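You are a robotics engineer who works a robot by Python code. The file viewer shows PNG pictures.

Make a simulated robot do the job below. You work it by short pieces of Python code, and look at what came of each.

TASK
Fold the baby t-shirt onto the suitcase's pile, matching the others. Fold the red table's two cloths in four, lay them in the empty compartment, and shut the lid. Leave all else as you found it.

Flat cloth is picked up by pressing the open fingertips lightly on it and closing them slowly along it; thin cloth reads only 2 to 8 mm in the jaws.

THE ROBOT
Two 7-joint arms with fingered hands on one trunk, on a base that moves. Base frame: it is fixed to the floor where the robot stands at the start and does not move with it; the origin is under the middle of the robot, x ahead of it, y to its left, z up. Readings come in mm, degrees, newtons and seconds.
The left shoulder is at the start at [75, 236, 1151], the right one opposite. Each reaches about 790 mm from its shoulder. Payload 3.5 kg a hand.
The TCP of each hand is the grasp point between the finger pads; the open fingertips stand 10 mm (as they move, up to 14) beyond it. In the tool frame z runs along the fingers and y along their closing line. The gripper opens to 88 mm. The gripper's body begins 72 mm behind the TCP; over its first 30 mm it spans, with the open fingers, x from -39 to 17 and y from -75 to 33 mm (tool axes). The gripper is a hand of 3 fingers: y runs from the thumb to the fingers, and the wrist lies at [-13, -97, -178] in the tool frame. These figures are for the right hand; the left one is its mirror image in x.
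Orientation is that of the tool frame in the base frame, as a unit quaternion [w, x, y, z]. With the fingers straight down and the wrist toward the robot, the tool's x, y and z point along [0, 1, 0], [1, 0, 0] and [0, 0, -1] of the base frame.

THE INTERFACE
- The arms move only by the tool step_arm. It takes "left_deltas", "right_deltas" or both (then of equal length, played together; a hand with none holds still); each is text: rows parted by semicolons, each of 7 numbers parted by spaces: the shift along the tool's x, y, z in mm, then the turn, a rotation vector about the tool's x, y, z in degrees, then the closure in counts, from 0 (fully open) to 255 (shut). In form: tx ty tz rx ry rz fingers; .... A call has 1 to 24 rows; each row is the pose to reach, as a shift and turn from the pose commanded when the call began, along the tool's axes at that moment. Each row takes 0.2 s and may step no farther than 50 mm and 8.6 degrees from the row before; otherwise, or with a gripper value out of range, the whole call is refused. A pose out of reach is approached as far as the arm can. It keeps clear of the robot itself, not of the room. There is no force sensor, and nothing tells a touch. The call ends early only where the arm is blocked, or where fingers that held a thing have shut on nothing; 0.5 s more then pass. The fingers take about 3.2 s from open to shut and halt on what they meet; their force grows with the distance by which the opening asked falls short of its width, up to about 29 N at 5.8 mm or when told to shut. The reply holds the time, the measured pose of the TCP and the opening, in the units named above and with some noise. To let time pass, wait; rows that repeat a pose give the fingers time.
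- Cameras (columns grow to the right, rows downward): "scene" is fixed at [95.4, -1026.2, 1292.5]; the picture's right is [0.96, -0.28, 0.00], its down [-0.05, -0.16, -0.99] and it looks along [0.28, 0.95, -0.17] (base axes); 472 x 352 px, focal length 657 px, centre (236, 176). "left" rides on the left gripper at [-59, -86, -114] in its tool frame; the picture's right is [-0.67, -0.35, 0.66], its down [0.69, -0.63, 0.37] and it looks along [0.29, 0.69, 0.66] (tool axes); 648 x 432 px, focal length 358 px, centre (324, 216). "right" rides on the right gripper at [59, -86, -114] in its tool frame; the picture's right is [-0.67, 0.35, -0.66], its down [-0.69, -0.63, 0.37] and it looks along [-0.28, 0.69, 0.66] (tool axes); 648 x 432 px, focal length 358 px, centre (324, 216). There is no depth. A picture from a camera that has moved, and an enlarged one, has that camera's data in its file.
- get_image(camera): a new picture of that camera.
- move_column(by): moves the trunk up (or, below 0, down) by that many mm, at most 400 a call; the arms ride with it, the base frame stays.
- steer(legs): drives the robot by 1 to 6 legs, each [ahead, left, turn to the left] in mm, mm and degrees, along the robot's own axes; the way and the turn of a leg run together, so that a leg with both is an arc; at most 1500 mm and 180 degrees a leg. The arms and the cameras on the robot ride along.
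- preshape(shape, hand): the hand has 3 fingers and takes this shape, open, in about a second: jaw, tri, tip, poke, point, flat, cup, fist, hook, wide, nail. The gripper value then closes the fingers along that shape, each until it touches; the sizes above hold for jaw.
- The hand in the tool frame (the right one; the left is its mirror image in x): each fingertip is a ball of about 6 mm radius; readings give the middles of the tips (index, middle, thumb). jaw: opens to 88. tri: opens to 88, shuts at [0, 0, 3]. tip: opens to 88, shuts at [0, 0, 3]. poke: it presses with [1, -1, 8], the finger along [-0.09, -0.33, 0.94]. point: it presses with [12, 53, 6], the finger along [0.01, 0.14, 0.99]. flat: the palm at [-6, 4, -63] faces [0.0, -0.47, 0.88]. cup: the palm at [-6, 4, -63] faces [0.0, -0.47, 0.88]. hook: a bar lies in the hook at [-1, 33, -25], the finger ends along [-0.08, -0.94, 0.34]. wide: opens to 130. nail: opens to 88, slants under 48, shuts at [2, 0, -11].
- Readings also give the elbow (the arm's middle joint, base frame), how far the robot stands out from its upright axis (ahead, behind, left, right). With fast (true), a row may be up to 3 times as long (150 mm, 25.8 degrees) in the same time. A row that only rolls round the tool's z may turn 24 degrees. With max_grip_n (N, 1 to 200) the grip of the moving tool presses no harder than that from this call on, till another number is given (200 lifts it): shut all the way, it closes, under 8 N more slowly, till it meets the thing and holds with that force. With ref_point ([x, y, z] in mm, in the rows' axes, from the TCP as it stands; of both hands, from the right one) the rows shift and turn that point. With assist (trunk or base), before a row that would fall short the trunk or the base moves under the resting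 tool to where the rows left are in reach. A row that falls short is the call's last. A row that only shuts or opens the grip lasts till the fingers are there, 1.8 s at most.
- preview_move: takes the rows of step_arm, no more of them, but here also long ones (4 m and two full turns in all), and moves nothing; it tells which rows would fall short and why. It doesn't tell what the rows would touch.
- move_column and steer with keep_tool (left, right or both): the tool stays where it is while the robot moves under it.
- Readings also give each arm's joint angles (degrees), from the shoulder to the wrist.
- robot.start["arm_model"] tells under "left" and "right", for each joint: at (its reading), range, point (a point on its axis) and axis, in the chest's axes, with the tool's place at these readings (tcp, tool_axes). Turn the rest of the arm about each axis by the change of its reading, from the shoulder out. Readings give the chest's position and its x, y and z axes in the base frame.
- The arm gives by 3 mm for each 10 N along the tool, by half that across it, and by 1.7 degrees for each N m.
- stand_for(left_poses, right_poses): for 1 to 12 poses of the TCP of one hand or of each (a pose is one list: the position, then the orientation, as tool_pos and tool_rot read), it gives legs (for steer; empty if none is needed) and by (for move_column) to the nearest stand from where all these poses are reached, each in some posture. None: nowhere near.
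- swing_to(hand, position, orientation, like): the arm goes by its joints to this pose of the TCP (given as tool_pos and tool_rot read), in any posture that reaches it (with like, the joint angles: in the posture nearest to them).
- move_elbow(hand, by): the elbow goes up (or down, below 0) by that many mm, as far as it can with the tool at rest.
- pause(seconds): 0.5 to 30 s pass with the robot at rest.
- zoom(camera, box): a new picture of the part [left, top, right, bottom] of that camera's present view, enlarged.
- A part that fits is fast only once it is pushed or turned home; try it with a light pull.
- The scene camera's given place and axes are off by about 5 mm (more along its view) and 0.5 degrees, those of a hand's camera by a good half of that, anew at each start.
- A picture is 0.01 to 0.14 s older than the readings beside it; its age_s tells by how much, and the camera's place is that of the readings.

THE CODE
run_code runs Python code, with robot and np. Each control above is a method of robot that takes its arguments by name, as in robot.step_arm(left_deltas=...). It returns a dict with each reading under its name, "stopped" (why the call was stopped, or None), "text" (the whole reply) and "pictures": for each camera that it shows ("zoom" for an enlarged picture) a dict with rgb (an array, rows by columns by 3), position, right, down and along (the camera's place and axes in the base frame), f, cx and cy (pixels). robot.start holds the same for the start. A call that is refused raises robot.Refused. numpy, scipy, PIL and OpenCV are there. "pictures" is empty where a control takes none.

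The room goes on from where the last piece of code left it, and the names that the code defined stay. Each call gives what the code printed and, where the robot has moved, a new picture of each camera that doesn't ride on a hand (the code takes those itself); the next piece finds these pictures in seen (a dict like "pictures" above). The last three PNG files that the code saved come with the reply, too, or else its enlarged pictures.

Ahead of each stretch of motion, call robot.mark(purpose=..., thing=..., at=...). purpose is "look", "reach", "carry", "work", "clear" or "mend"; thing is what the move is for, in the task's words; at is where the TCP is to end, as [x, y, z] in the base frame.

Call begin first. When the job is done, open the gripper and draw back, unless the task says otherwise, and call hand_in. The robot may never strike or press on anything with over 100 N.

Request:
begin()

```text
The code runs in /workdir/runs/start0.
t: 0.0
left_tool_pos: [530.4, 231.1, 1142.2]
left_tool_rot: [-0.001, 0.707, 0.707, -0.002]
left_finger_gap: 87.8
left_shape: jaw
left_fingertips: [[-5.0, 48.6, 2.0], [9.0, 50.1, 3.5], [0.0, -50.6, 0.8]]
left_joint angles: [79.3, 65.1, -30.9, 107.4, 112.5, -125.2, 94.1]
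left_elbow: [294.0, 444.0, 1168.0]
right_tool_pos: [488.3, -238.4, 1202.6]
right_tool_rot: [0.0, 0.707, 0.707, 0.0]
right_finger_gap: 87.8
right_shape: jaw
right_fingertips: [[4.8, 49.1, 2.0], [-8.7, 49.2, 3.1], [0.1, -50.4, 0.8]]
right_joint angles: [147.7, 83.8, -111.6, 110.5, -104.4, 82.4, -150.7]
right_elbow: [182.0, -449.0, 1347.0]
trunk travel left (down, up): [-220.0, 234.0]
robot x, y, heading: [-2.1, -2.2, -0.2]
stands out: [600.0, 260.0, 520.0, 520.0]
chest position: [17.5, -0.0, 1143.0]
chest axes: [[0.9889, 0.0, -0.1485], [0.0, 1.0, 0.0], [0.1485, 0.0, 0.9889]]
at 0 s; pictures: scene
```

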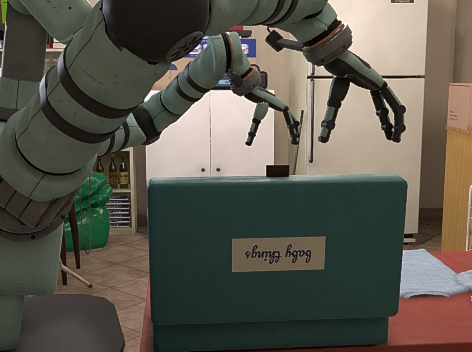

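```python
from PIL import Image
import json
print(robot.start.keys())
print(robot.start['text'])
print(json.dumps(robot.start['arm_model'],default=str))
def save(p,name,s=1):
    im=Image.fromarray(p['rgb'])
    if s!=1: im=im.resize((int(im.width*s),int(im.height*s)),Image.LANCZOS)
    im.save(name)
L=robot.get_image(camera='left'); R=robot.get_image(camera='right')
print(L['text'])
pl=L['pictures']['left']; pr=R['pictures']['right']
save(pl,'l.png',2); save(pr,'r.png',2)
for p in (pl,pr): print({k:v for k,v in p.items() if k!='rgb'})
```

```text
dict_keys(['stopped', 'text', 't', 'left_tool_pos', 'left_tool_rot', 'left_finger_gap', 'left_shape', 'left_fingertips', 'left_joint angles', 'left_elbow', 'right_tool_pos', 'right_tool_rot', 'right_finger_gap', 'right_shape', 'right_fingertips', 'right_joint angles', 'right_elbow', 'trunk travel left (down, up)', 'robot x, y, heading', 'stands out', 'chest position', 'chest axes', 'pictures', 'arm_model'])
t: 0.0
left_tool_pos: [530.4, 231.1, 1142.2]
left_tool_rot: [-0.001, 0.707, 0.707, -0.002]
left_finger_gap: 87.8
left_shape: jaw
left_fingertips: [[-5.0, 48.6, 2.0], [9.0, 50.1, 3.5], [0.0, -50.6, 0.8]]
left_joint angles: [79.3, 65.1, -30.9, 107.4, 112.5, -125.2, 94.1]
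left_elbow: [294.0, 444.0, 1168.0]
right_tool_pos: [488.3, -238.4, 1202.6]
right_tool_rot: [0.0, 0.707, 0.707, 0.0]
right_finger_gap: 87.8
right_shape: jaw
right_fingertips: [[4.8, 49.1, 2.0], [-8.7, 49.2, 3.1], [0.1, -50.4, 0.8]]
right_joint angles: [147.7, 83.8, -111.6, 110.5, -104.4, 82.4, -150.7]
right_elbow: [182.0, -449.0, 1347.0]
trunk travel left (down, up): [-220.0, 234.0]
robot x, y, heading: [-2.1, -2.2, -0.2]
stands out: [600.0, 260.0, 520.0, 520.0]
chest position: [17.5, -0.0, 1143.0]
chest axes: [[0.9889, 0.0, -0.1485], [0.0, 1.0, 0.0], [0.1485, 0.0, 0.9889]]
{"left": {"at": [79.28, 65.05, -30.89, 107.36, 112.49, -125.2, 94.15], "range": [[-66.0, 170.0], [-23.0, 147.0], [-147.0, 147.0], [2.0, 144.0], [-164.0, 164.0], [-164.0, 164.0], [-172.0, 172.0]], "point": [[36.3, 173.0, 0.8], [55.8, 235.6, 16.4], [115.3, 303.0, 25.6], [269.6, 444.0, 65.5], [320.8, 390.7, 126.7], [381.2, 244.1, 239.1], [420.5, 244.0, 200.5]], "axis": [[0.0009, -0.9553, -0.2955], [0.1831, -0.2903, 0.9392], [-0.6589, -0.7453, -0.1019], [0.5321, -0.366, -0.7635], [-0.311, 0.7543, -0.5782], [-0.9619, 0.0624, -0.2663], [-0.7138, 0.0013, 0.7003]], "slides": [false, false, false, false, false, false, false], "tcp": [503.4, 231.1, 77.6], "tool_axes": [[0.0002, 1.0, -0.0016], [0.9889, 0.0, 0.1486], [0.1486, -0.0016, -0.9889]]}, "right": {"at": [147.7, 83.78, -111.63, 110.52, -104.44, 82.44, -150.73], "range": [[-66.0, 170.0], [-23.0, 147.0], [-147.0, 147.0], [2.0, 144.0], [-164.0, 164.0], [-164.0, 164.0], [-172.0, 172.0]], "point": [[36.3, -173.0, 0.8], [46.8, -229.5, 36.0], [65.8, -299.7, 89.5], [132.3, -449.0, 225.8], [204.7, -396.4, 260.6], [329.8, -251.0, 291.9], [369.2, -251.0, 253.6]], "axis": [[-0.0009, -0.9553, 0.2955], [0.8469, -0.1579, -0.5078], [0.2105, -0.7774, 0.5927], [-0.6072, 0.3712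, 0.7025], [0.6438, 0.748, 0.1612], [0.0627, 0.7553, -0.6524], [0.7164, 0.0001, -0.6977]], "slides": [false, false, false, false, false, false, false], "tcp": [452.6, -238.3, 130.9], "tool_axes": [[-0.0003, 1.0, -0.0001], [0.9883, 0.0003, 0.1523], [0.1523, -0.0001, -0.9883]]}}
taken
{'position': array([ 444. ,  173. , 1256.9]), 'right': array([-0.3502, -0.6713, -0.6533]), 'down': array([-0.6307,  0.6847, -0.3653]), 'along': array([ 0.6925,  0.284 , -0.6631]), 'f': 357.7, 'cx': 324.0, 'cy': 216.0, 'age_s': 0.04}
{'position': array([ 402.2, -179.1, 1316.3]), 'right': array([ 0.3485, -0.6692,  0.6563]), 'down': array([-0.6286, -0.6862, -0.366 ]), 'along': array([ 0.6953, -0.285 , -0.6599]), 'f': 357.7, 'cx': 324.0, 'cy': 216.0, 'age_s': 0.039}
at 0 s; pictures: l.png, r.png
```

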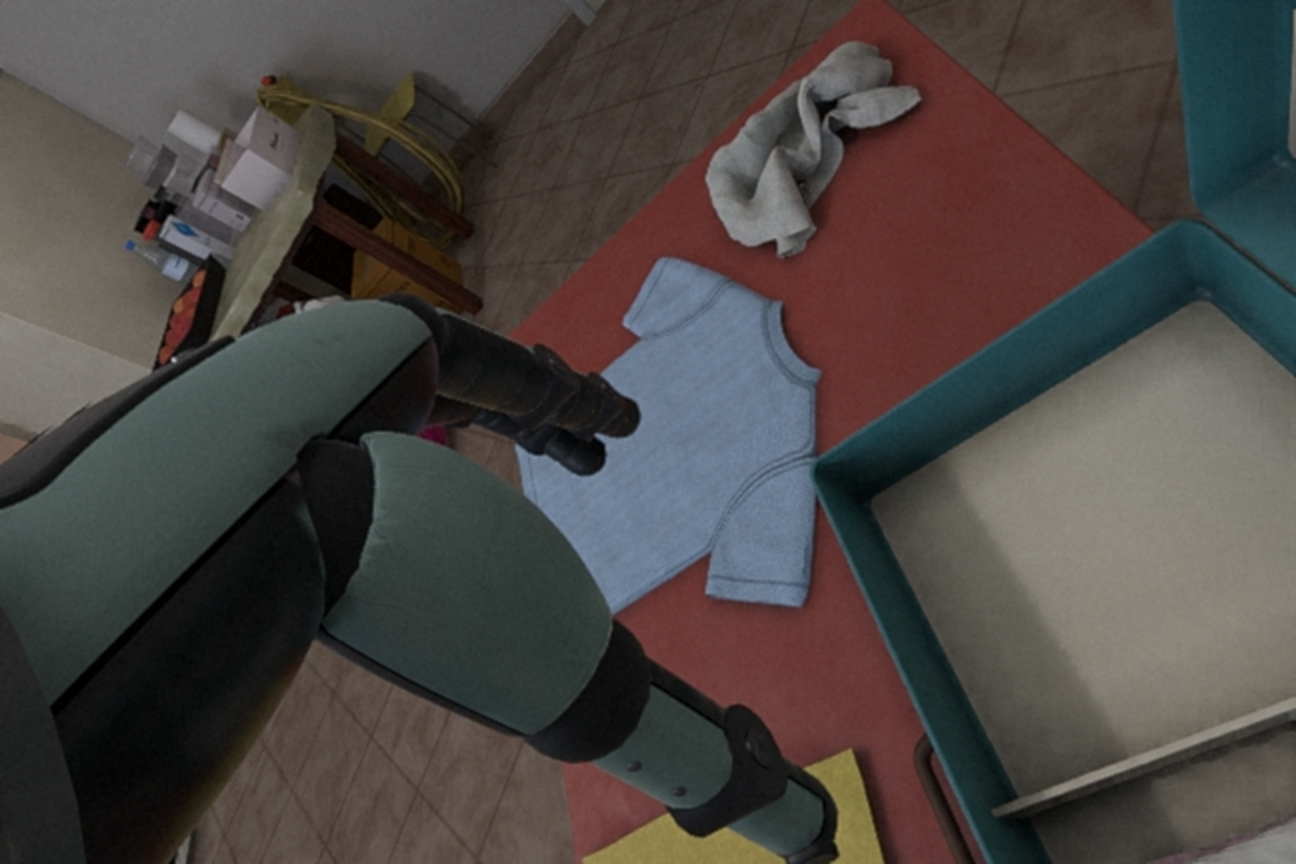

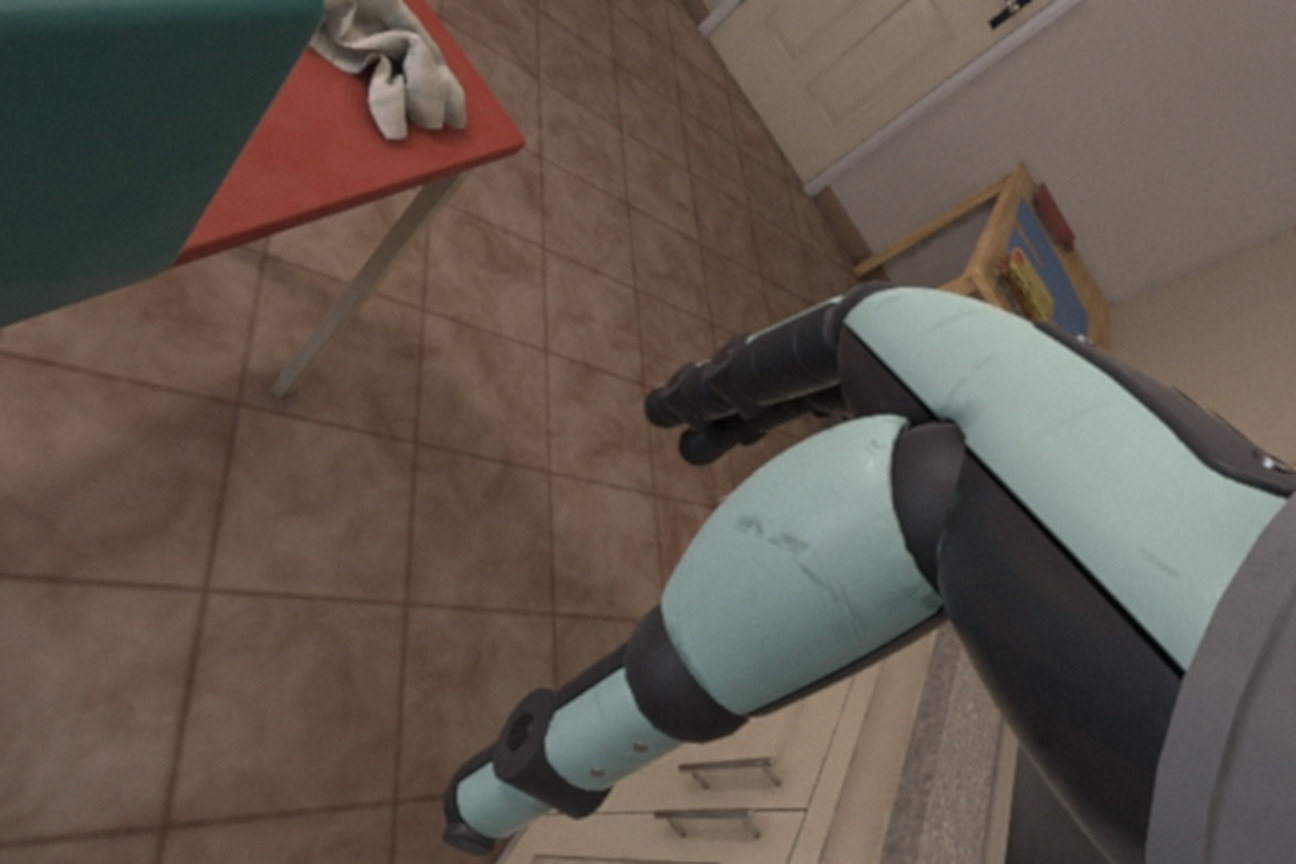

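```python
import cv2
from scipy.spatial.transform import Rotation as Rot
np.set_printoptions(precision=1,suppress=True)
def ray(p,u,v):
    d=np.array(p['along'])+np.array(p['right'])*(u-p['cx'])/p['f']+np.array(p['down'])*(v-p['cy'])/p['f']
    return np.array(p['position'],float),d/np.linalg.norm(d)
def onz(p,u,v,z):
    o,d=ray(p,u,v); return o+d*(z-o[2])/d[2]
def tri(*obs):
    A=np.zeros((3,3));b=np.zeros(3);rs=[]
    for p,u,v in obs:
        o,d=ray(p,u,v);M=np.eye(3)-np.outer(d,d);A+=M;b+=M@o;rs.append((o,M))
    X=np.linalg.solve(A,b)
    return X,[round(float(np.linalg.norm(M@(X-o))),1) for o,M in rs]
def proj(p,X):
    X=np.array(X,float)-p['position']
    z=X@p['along']
    return np.stack([p['cx']+p['f']*(X@p['right'])/z,p['cy']+p['f']*(X@p['down'])/z],-1)
def top(p,z,xr,yr,s=1.0,name=None,grid=50,gain=1.0):
    # image: up = +x, left = +y
    xs=np.arange(xr[1],xr[0],-1/s); ys=np.arange(yr[1],yr[0],-1/s)
    X,Y=np.meshgrid(xs,ys,indexing='ij')
    P=np.stack([X,Y,np.full_like(X,z)],-1)
    uv=proj(p,P).astype(np.float32)
    dep=(P-p['position'])@p['along']
    uv[dep<=0]=-100
    im=cv2.remap(p['rgb'],uv[...,0]-0.5,uv[...,1]-0.5,cv2.INTER_CUBIC)
    im=np.clip(im.astype(float)*gain,0,255).astype(np.uint8)
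    if grid:
        ov=im.copy()
        for x in range(int(np.ceil(xr[0]/grid))*grid,int(xr[1]),grid):
            r=int(round((xr[1]-x)*s)); cv2.line(ov,(0,r),(im.shape[1],r),(255,255,255),1)
        for y in range(int(np.ceil(yr[0]/grid))*grid,int(yr[1]),grid):
            c=int(round((yr[1]-y)*s)); cv2.line(ov,(c,0),(c,im.shape[0]),(255,255,255),1)
        im=cv2.addWeighted(ov,0.25,im,0.75,0)
        for x in range(int(np.ceil(xr[0]/grid))*grid,int(xr[1]),grid):
            r=int(round((xr[1]-x)*s)); cv2.putText(im,str(x),(2,r-2),0,0.4,(255,255,0),1)
        for y in range(int(np.ceil(yr[0]/grid))*grid,int(yr[1]),grid):
            c=int(round((yr[1]-y)*s)); cv2.putText(im,str(y),(c+2,12),0,0.4,(0,255,255),1)
    if name: Image.fromarray(im).save(name)
    return im
ps=robot.start['pictures']['scene']
print(tri((pl,436,-1.5),(pr,262,72)))
print(tri((pl,459.5,48),(pr,199,69)))
print(tri((pl,436,23),(pr,229,63)))
pl0,pr0,ps0=pl,pr,ps
save(ps,'s.png',3)
z=robot.zoom(camera='scene',box=[354,200,472,352]); save(z['pictures']['zoom'],'z.png',2)
```

```text
(array([1174.9,  -85.8,  770. ]), [1.1, 1.1])
(array([995.1, -14.1, 785.4]), [3.2, 3.2])
(array([1085.8,  -33.2,  787.8]), [2.4, 2.4])
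at 0 s; pictures: s.png, z.png
```

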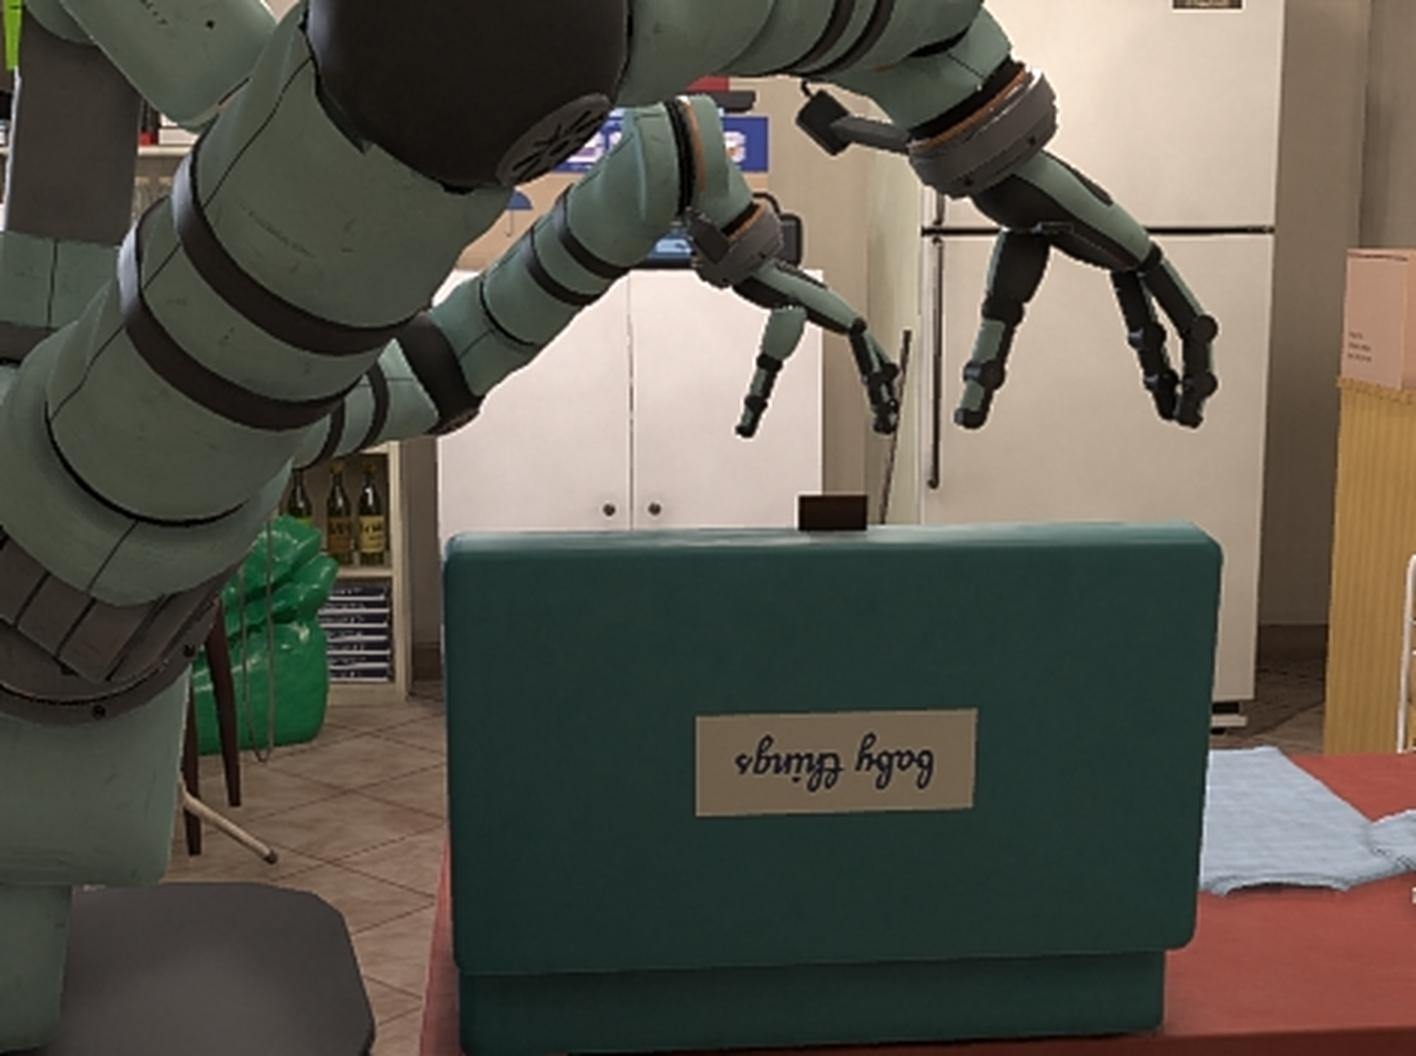

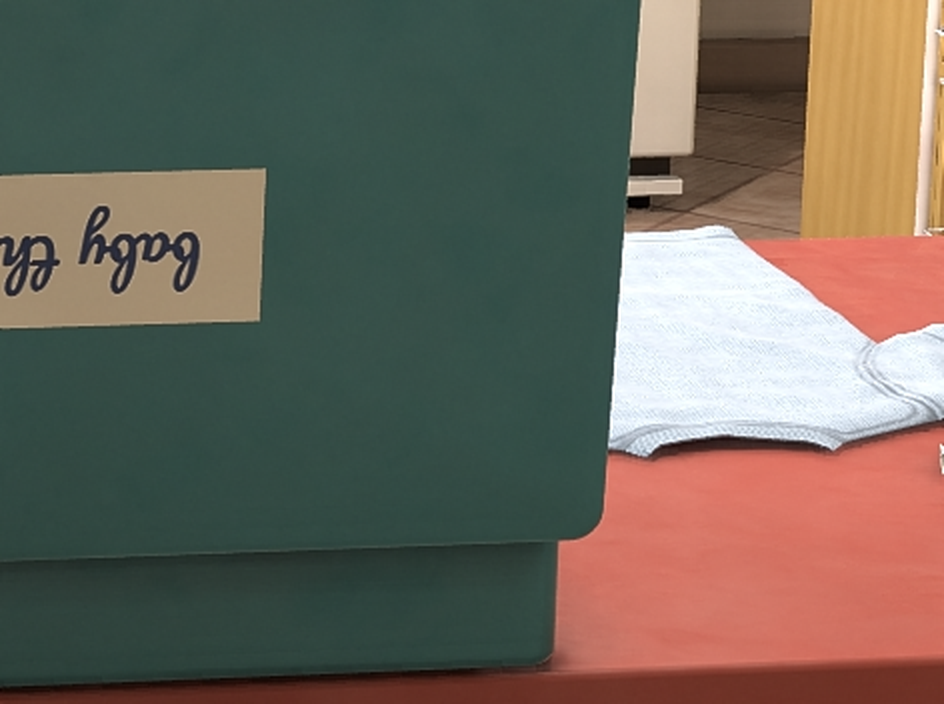

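```python
print(tri((pl,410.5,185),(ps,354+650/8,200+456/8)))
print(tri((pl,391,151),(ps,354+837/8,200+448/8)))
top(pl,770,(200,1250),(-250,700),1.0,'t.png',gain=1.4)
z=robot.zoom(camera='left',box=[400,200,648,432]); save(z['pictures']['zoom'],'z.png',2)
```

```text
(array([861.7, 191.6, 843.7]), [56.9, 56.9])
(array([930.2, 182.6, 845.6]), [44.6, 44.6])
at 0 s; pictures: t.png, z.png
```

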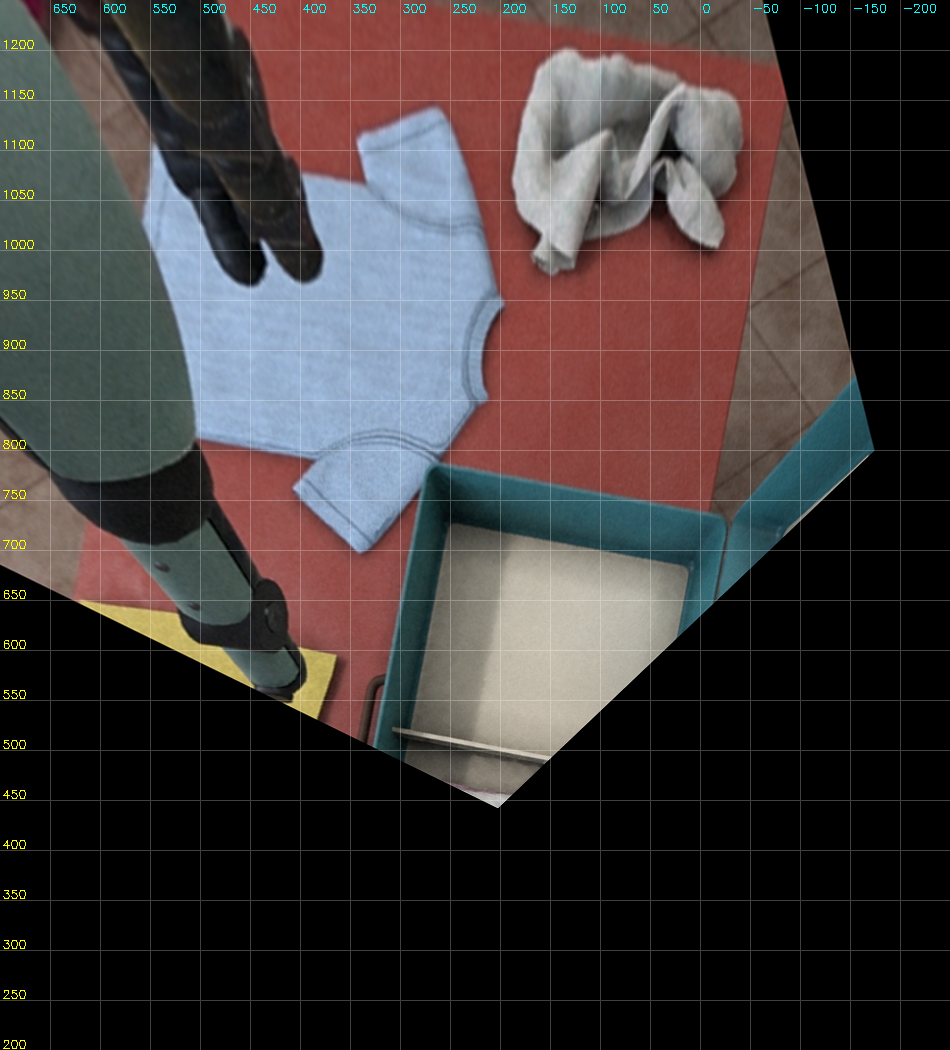

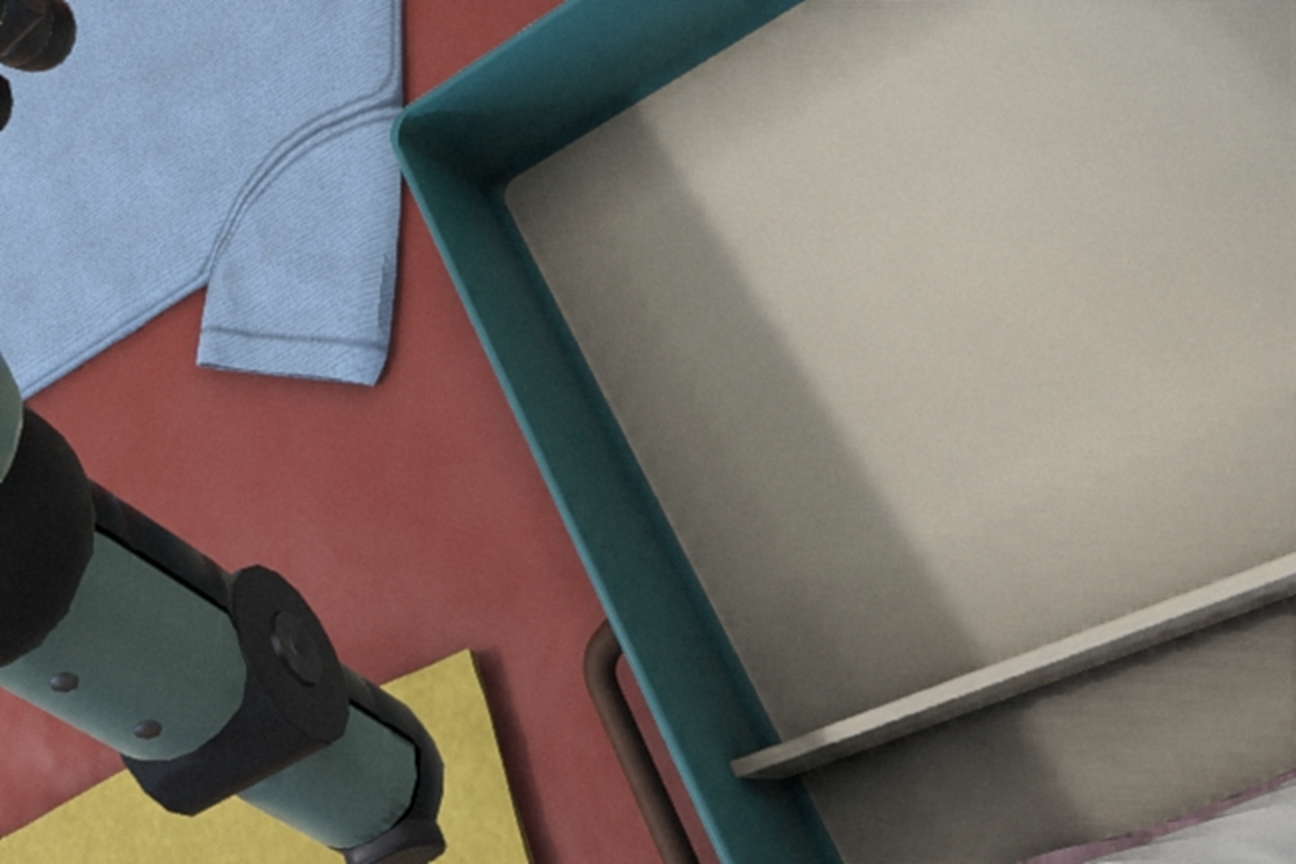

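```python
z=robot.zoom(camera='scene',box=[354,200,472,352]); pz=z['pictures']['zoom']
print({k:v for k,v in pz.items() if k!='rgb'})
print(tri((pl,410.5,185),(pz,650/2,456/2)))
print(tri((pl,391,151),(pz,837/2,448/2)))
top(pl,0,(-200,3200),(-1000,2600),0.3,'t.png',grid=250,gain=1.6)
top(ps,0,(-200,3200),(-1000,3000),0.3,'t2.png',grid=250,gain=1.2)
z=robot.zoom(camera='left',box=[0,0,324,216]); save(z['pictures']['zoom'],'z.png',2)
```

```text
{'position': array([   95.4, -1026.2,  1292.5]), 'right': array([ 1. , -0.3,  0. ]), 'down': array([-0. , -0.2, -1. ]), 'along': array([ 0.3,  0.9, -0.2]), 'f': 1521.1, 'cx': -74.5, 'cy': -55.6, 'age_s': 0.095}
(array([859.1, 210.3, 771.6]), [6.1, 6.1])
(array([953.4, 195. , 770.9]), [5.9, 5.9])
at 0 s; pictures: t.png, t2.png, z.png
```

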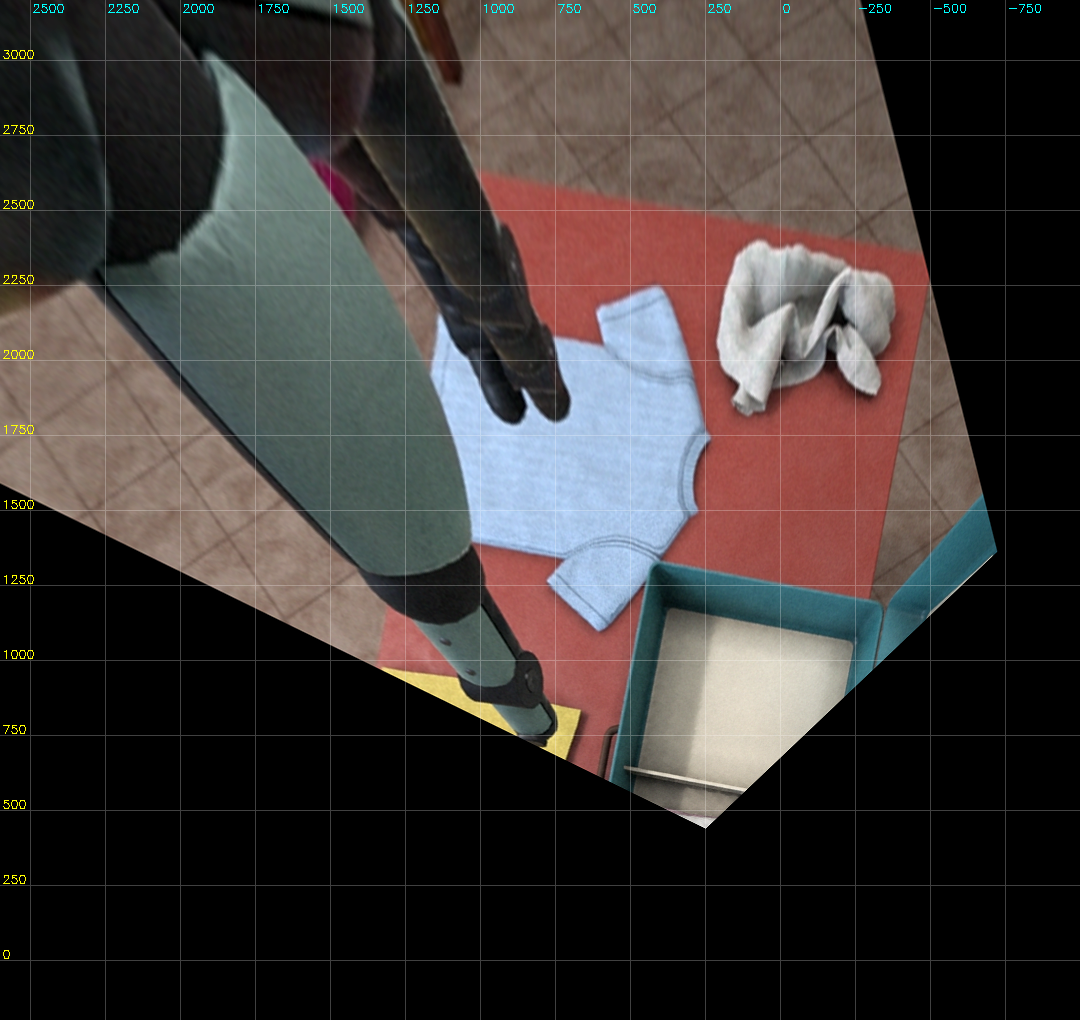

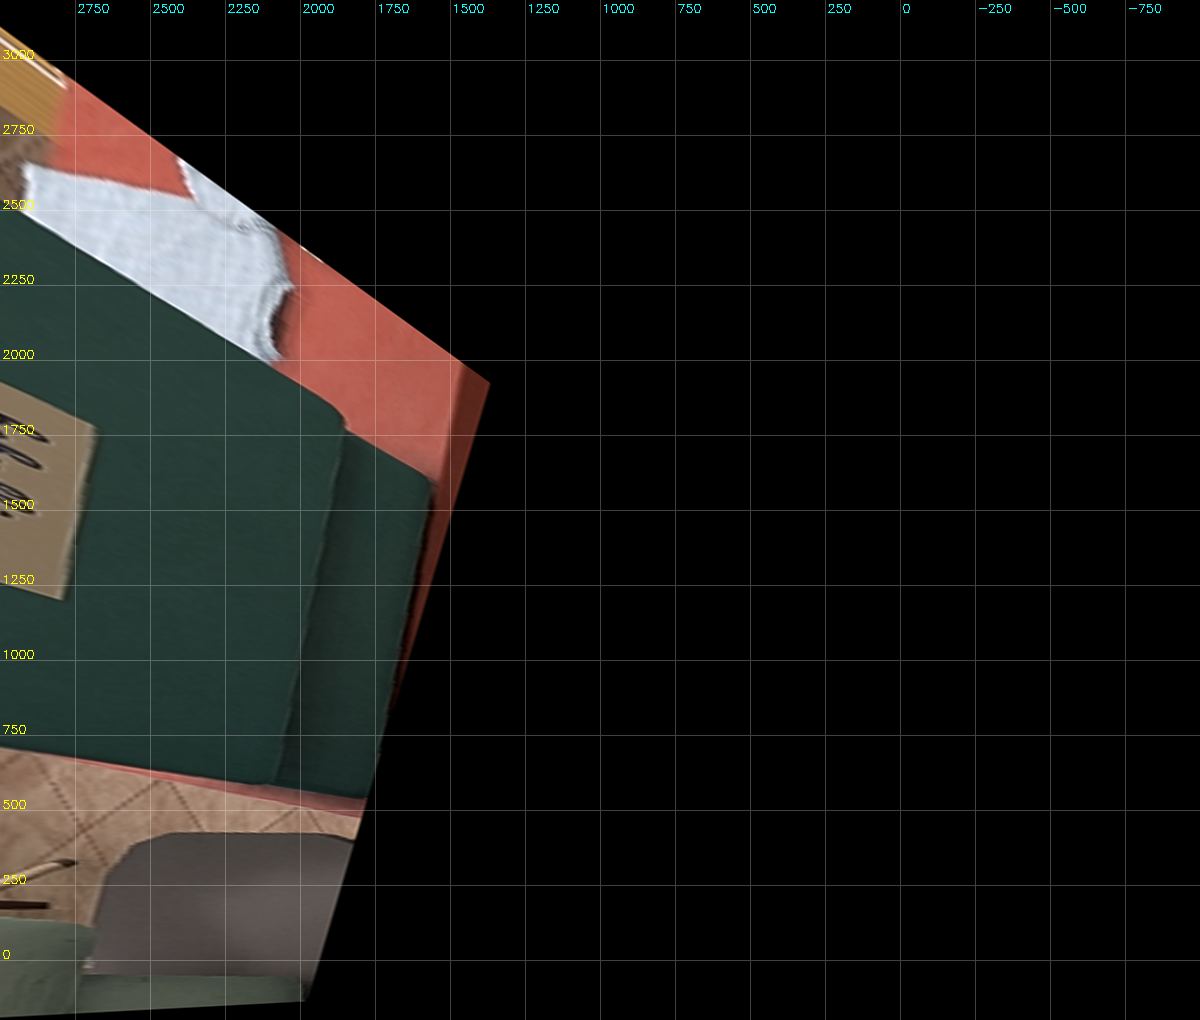

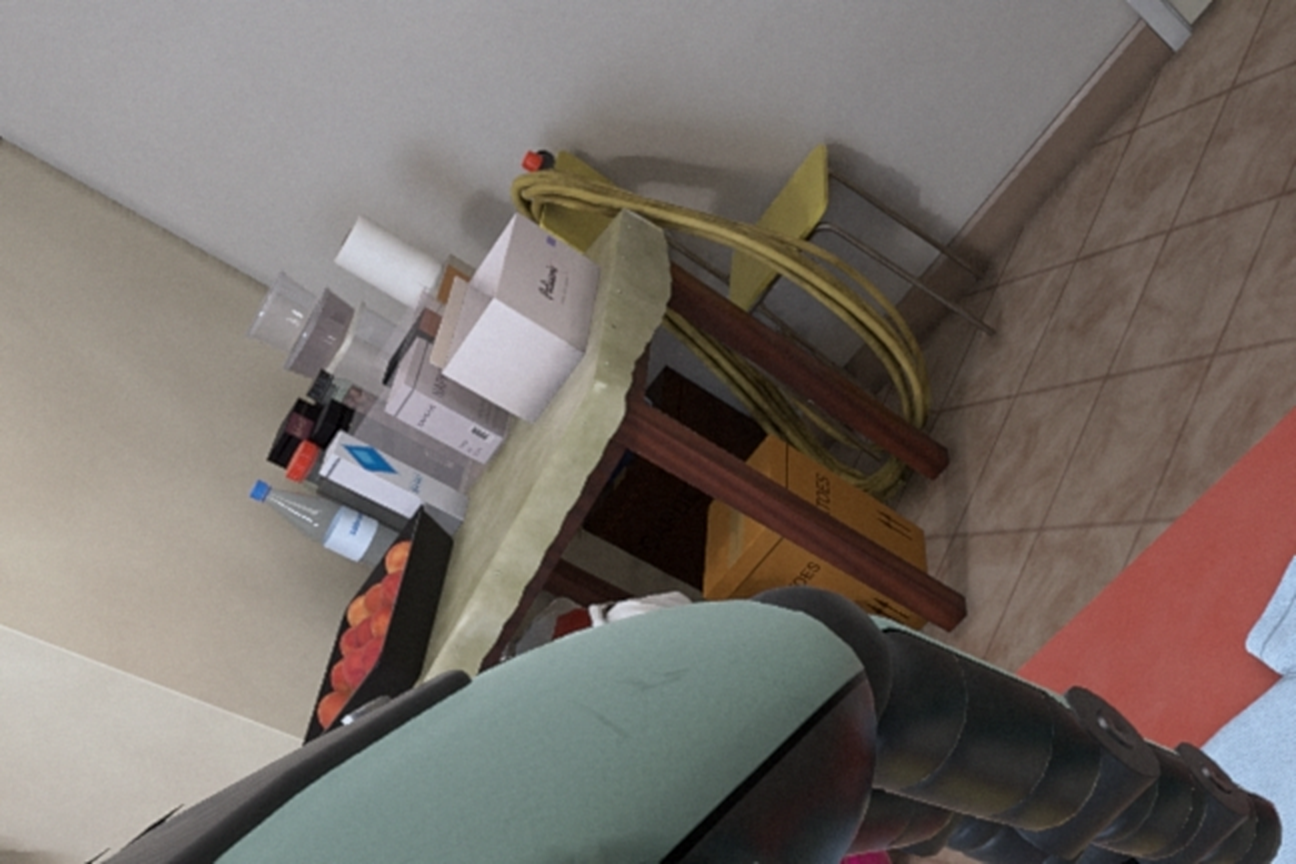

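```python
z=robot.zoom(camera='scene',box=[0,210,190,352]); save(z['pictures']['zoom'],'z.png',2)
top(ps,765,(0,1200),(-200,800),0.9,'t2.png',grid=100,gain=1.2)
z=robot.zoom(camera='scene',box=[0,60,300,290]); save(z['pictures']['zoom'],'z2.png',2)
```

```text
at 0 s; pictures: z.png, t2.png, z2.png
```

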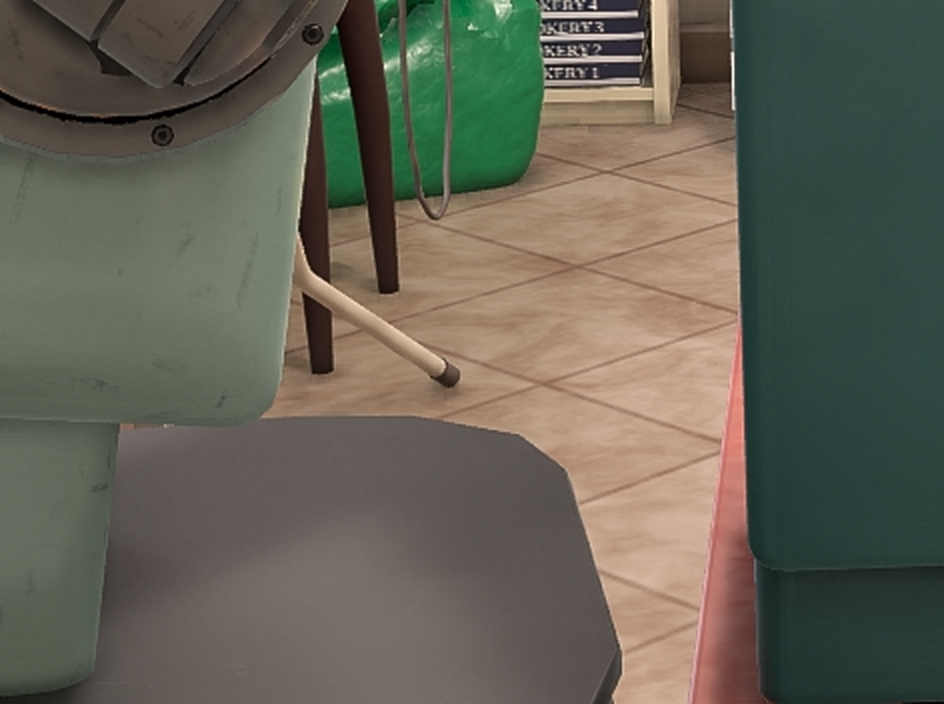

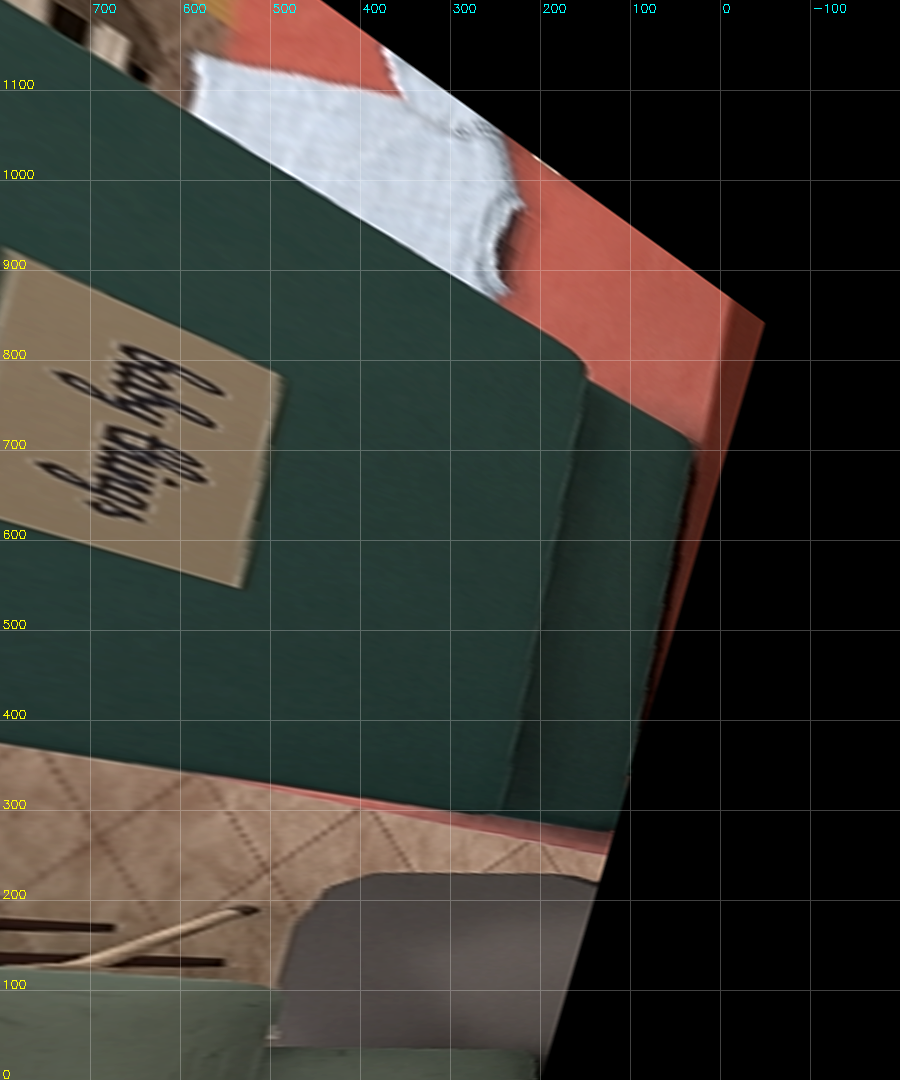

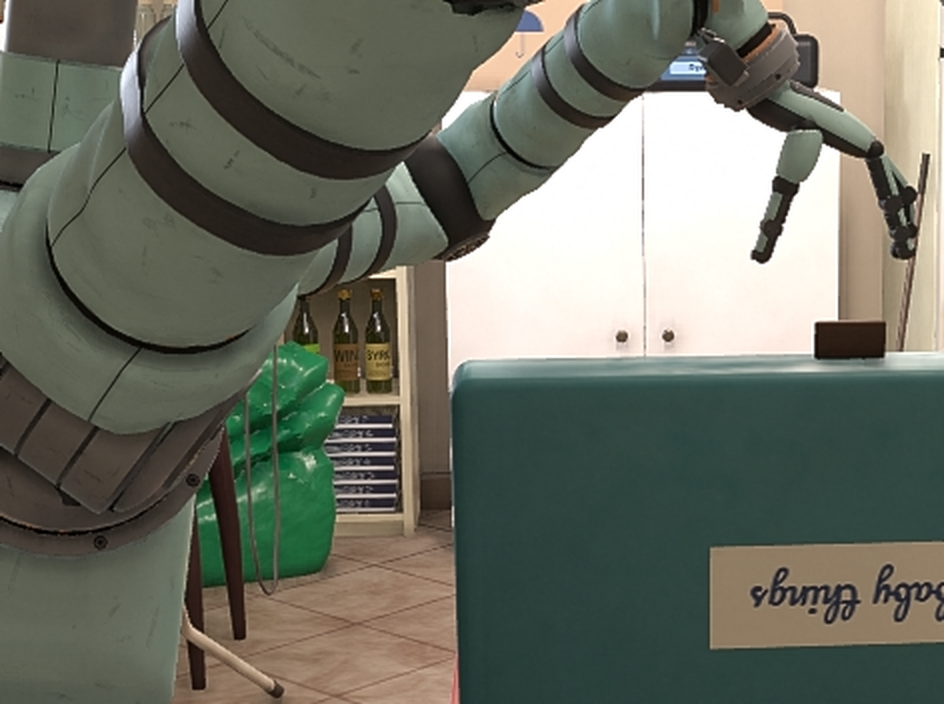

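```python
S=dict(robot.start)
def upd(r):
    for k,v in r.items():
        if k not in('pictures','text'): S[k]=v
    return r
def brief(r):
    print('stopped:',r['stopped'],'t',r.get('t'))
    for h in('left','right'):
        print(h,r[h+'_tool_pos'],r[h+'_tool_rot'],'gap',r[h+'_finger_gap'],'elb',r[h+'_elbow'],'j',r[h+'_joint angles'])
    print('base',r['robot x, y, heading'],'chest',r['chest position'],r['trunk travel left (down, up)'])
PICS=[]
def pic(c):
    r=robot.get_image(camera=c); p=r['pictures'][c]; PICS.append(p); return p
robot.mark(purpose='reach',thing='baby t-shirt (drive to the long side of the red table)',at=[530,530,1142])
r=upd(robot.steer(legs=[[0,300,0]])); print(r['text'])
pl1=pic('left');pr1=pic('right'); save(pl1,'l.png',2); save(pr1,'r.png',2)
```

```text
t: 1.9
left_tool_pos: [530.1, 535.9, 1141.8]
left_tool_rot: [0.001, 0.706, 0.708, -0.003]
left_finger_gap: 87.8
left_shape: jaw
left_fingertips: [[-5.0, 48.6, 2.0], [9.0, 50.1, 3.5], [0.0, -50.6, 0.8]]
left_joint angles: [79.8, 64.8, -31.3, 107.3, 112.7, -125.5, 94.5]
left_elbow: [294.0, 744.0, 1169.0]
right_tool_pos: [488.6, 66.4, 1202.9]
right_tool_rot: [0.001, 0.706, 0.708, -0.001]
right_finger_gap: 87.8
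right_shape: jaw
right_fingertips: [[4.8, 49.1, 2.0], [-8.7, 49.2, 3.1], [0.1, -50.4, 0.8]]
right_joint angles: [147.6, 84.1, -111.7, 110.5, -104.4, 82.4, -151.0]
right_elbow: [182.0, -149.0, 1346.0]
trunk travel left (down, up): [-220.0, 234.0]
robot x, y, heading: [0.4, 297.0, -0.1]
stands out: [600.0, 260.0, 520.0, 520.0]
chest position: [17.4, 306.2, 1143.0]
chest axes: [[0.9889, 0.0005, -0.1485], [-0.0013, 1.0, -0.005], [0.1485, 0.0052, 0.9889]]
at 2 s; pictures: scene, l.png, r.png
```

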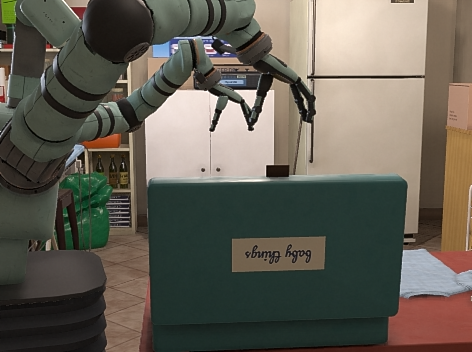

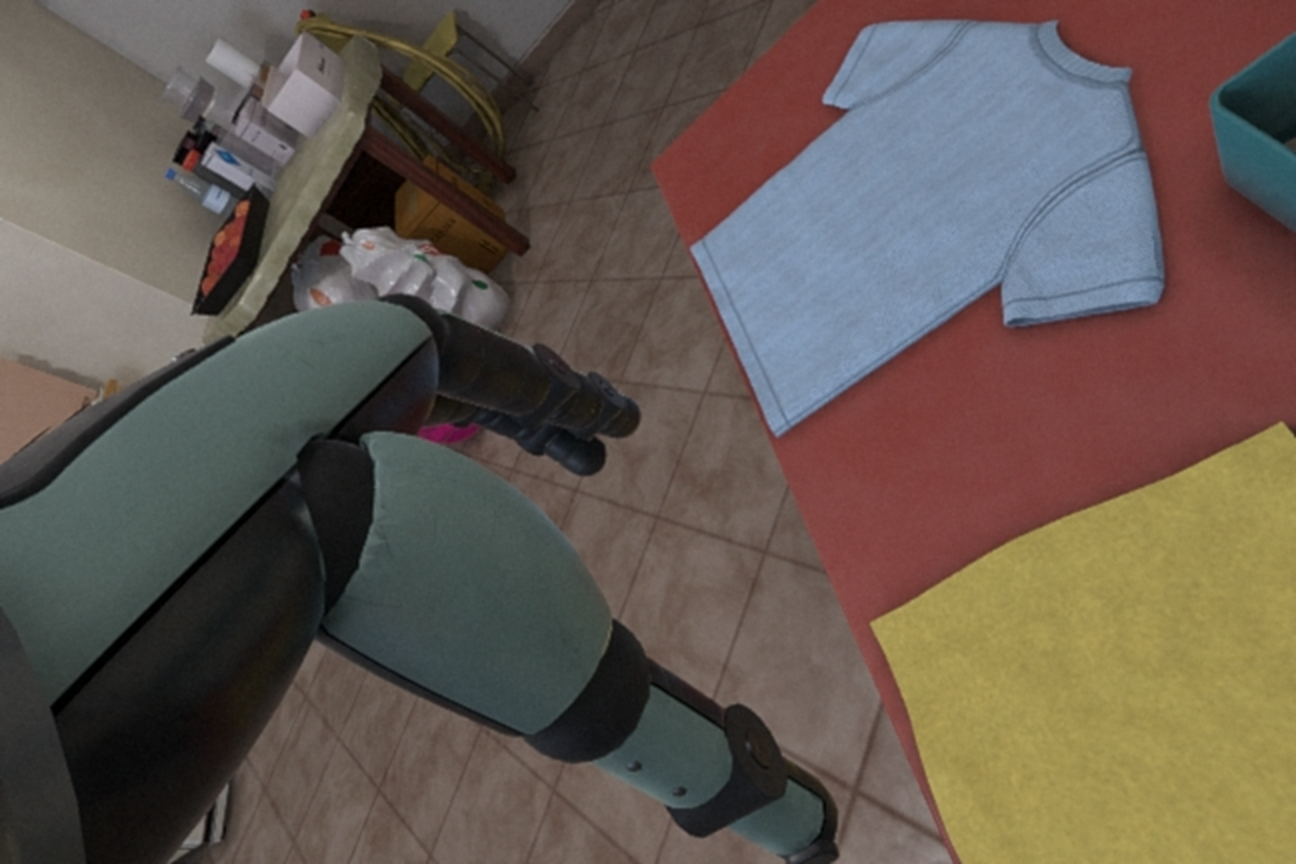

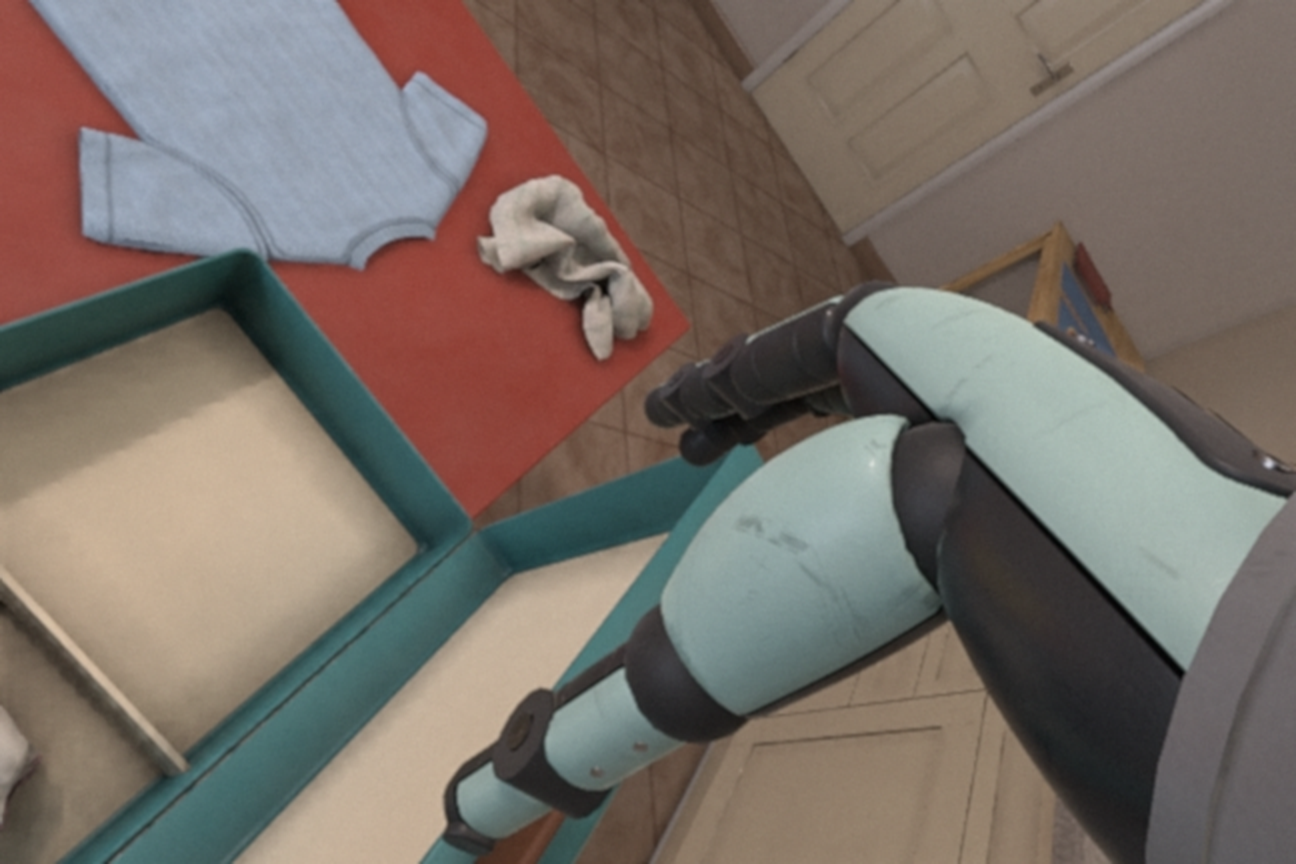

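```python
def T(*o): 
    X,e=tri(*[(p,u/2,v/2) for p,u,v in o]); print(X,e); return X
print('collar near',end=' ');T((pl0,821,371),(pl1,1131,69),(pr1,361,270))
print('collar far',end=' ');T((pl0,782,302),(pl1,1057,21),(pr1,433,239))
print('sleeve near in',end=' ');T((pl0,706,596),(pl1,1004,326),(pr1,80,127))
print('sleeve near out',end=' ');T((pl0,803,606),(pl1,1160,303),(pr1,82,236))
print('sleeve far in',end=' ');T((pl0,623,323),(pl1,823,101),(pr1,417,71))
print('yellow',end=' ');T((pl0,852,748),(pl1,1283,421))
print('table corner',end=' ');T((pr0,524,144),(pr1,690,326))
print('case corner',end=' ');T((pl0,813,463),(pl1,1212,98),(pr1,250,250))
print('case corner2',end=' ');T((pl0,1190,220),(pr1,471,524))
print('case floor',end=' ');T((pl0,871,498),(pr1,220,308))
print('case floor',end=' ');T((pl0,1203,299),(pr1,421,550))
for u,v in[(652,168),(780,462),(946,860),(815,0)]: print(onz(pl1,u/2,v/2,762))
for u,v in[(690,326),(465,0),(473,517)]: print(onz(pr1,u/2,v/2,762))
a=top(pl1,765,(200,1300),(-250,750),0.9,None,gain=1.4); b=top(pr1,765,(200,1300),(-250,750),0.9,None,gain=1.2)
Image.fromarray(np.hstack([a,b])).save('t.png')
```

```text
collar near [841.7 211.5 784.7] [1.8, 0.6, 1.2]
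collar far [932.4 195.2 784.7] [1.0, 0.4, 1.4]
sleeve near in [751.5 400.7 787.6] [2.2, 0.9, 3.1]
sleeve near out [689.8 335.1 786.1] [1.8, 0.7, 2.4]
sleeve far in [1087.8  336.2  788.6] [1.4, 0.9, 2.3]
yellow [589.8 355.3 790.7] [0.9, 0.9]
table corner [1168.7  -86.6  777.5] [1.5, 1.5]
case corner [727.1 251.8 856. ] [2.0, 0.5, 2.0]
case corner2 [661.2  22.4 888. ] [1.3, 1.3]
case floor [684.7 236.  845.4] [0.6, 0.6]
case floor [670.3  20.4 796.3] [1.3, 1.3]
[1299.8  503.   762. ]
[814.8 593.6 762. ]
[515.5 653.8 762. ]
[1267.5  239.6  762. ]
[1193.3  -93.2  762. ]
[1299.8  398.5  762. ]
[745.9  -6.1 762. ]
at 2 s; pictures: t.png
```

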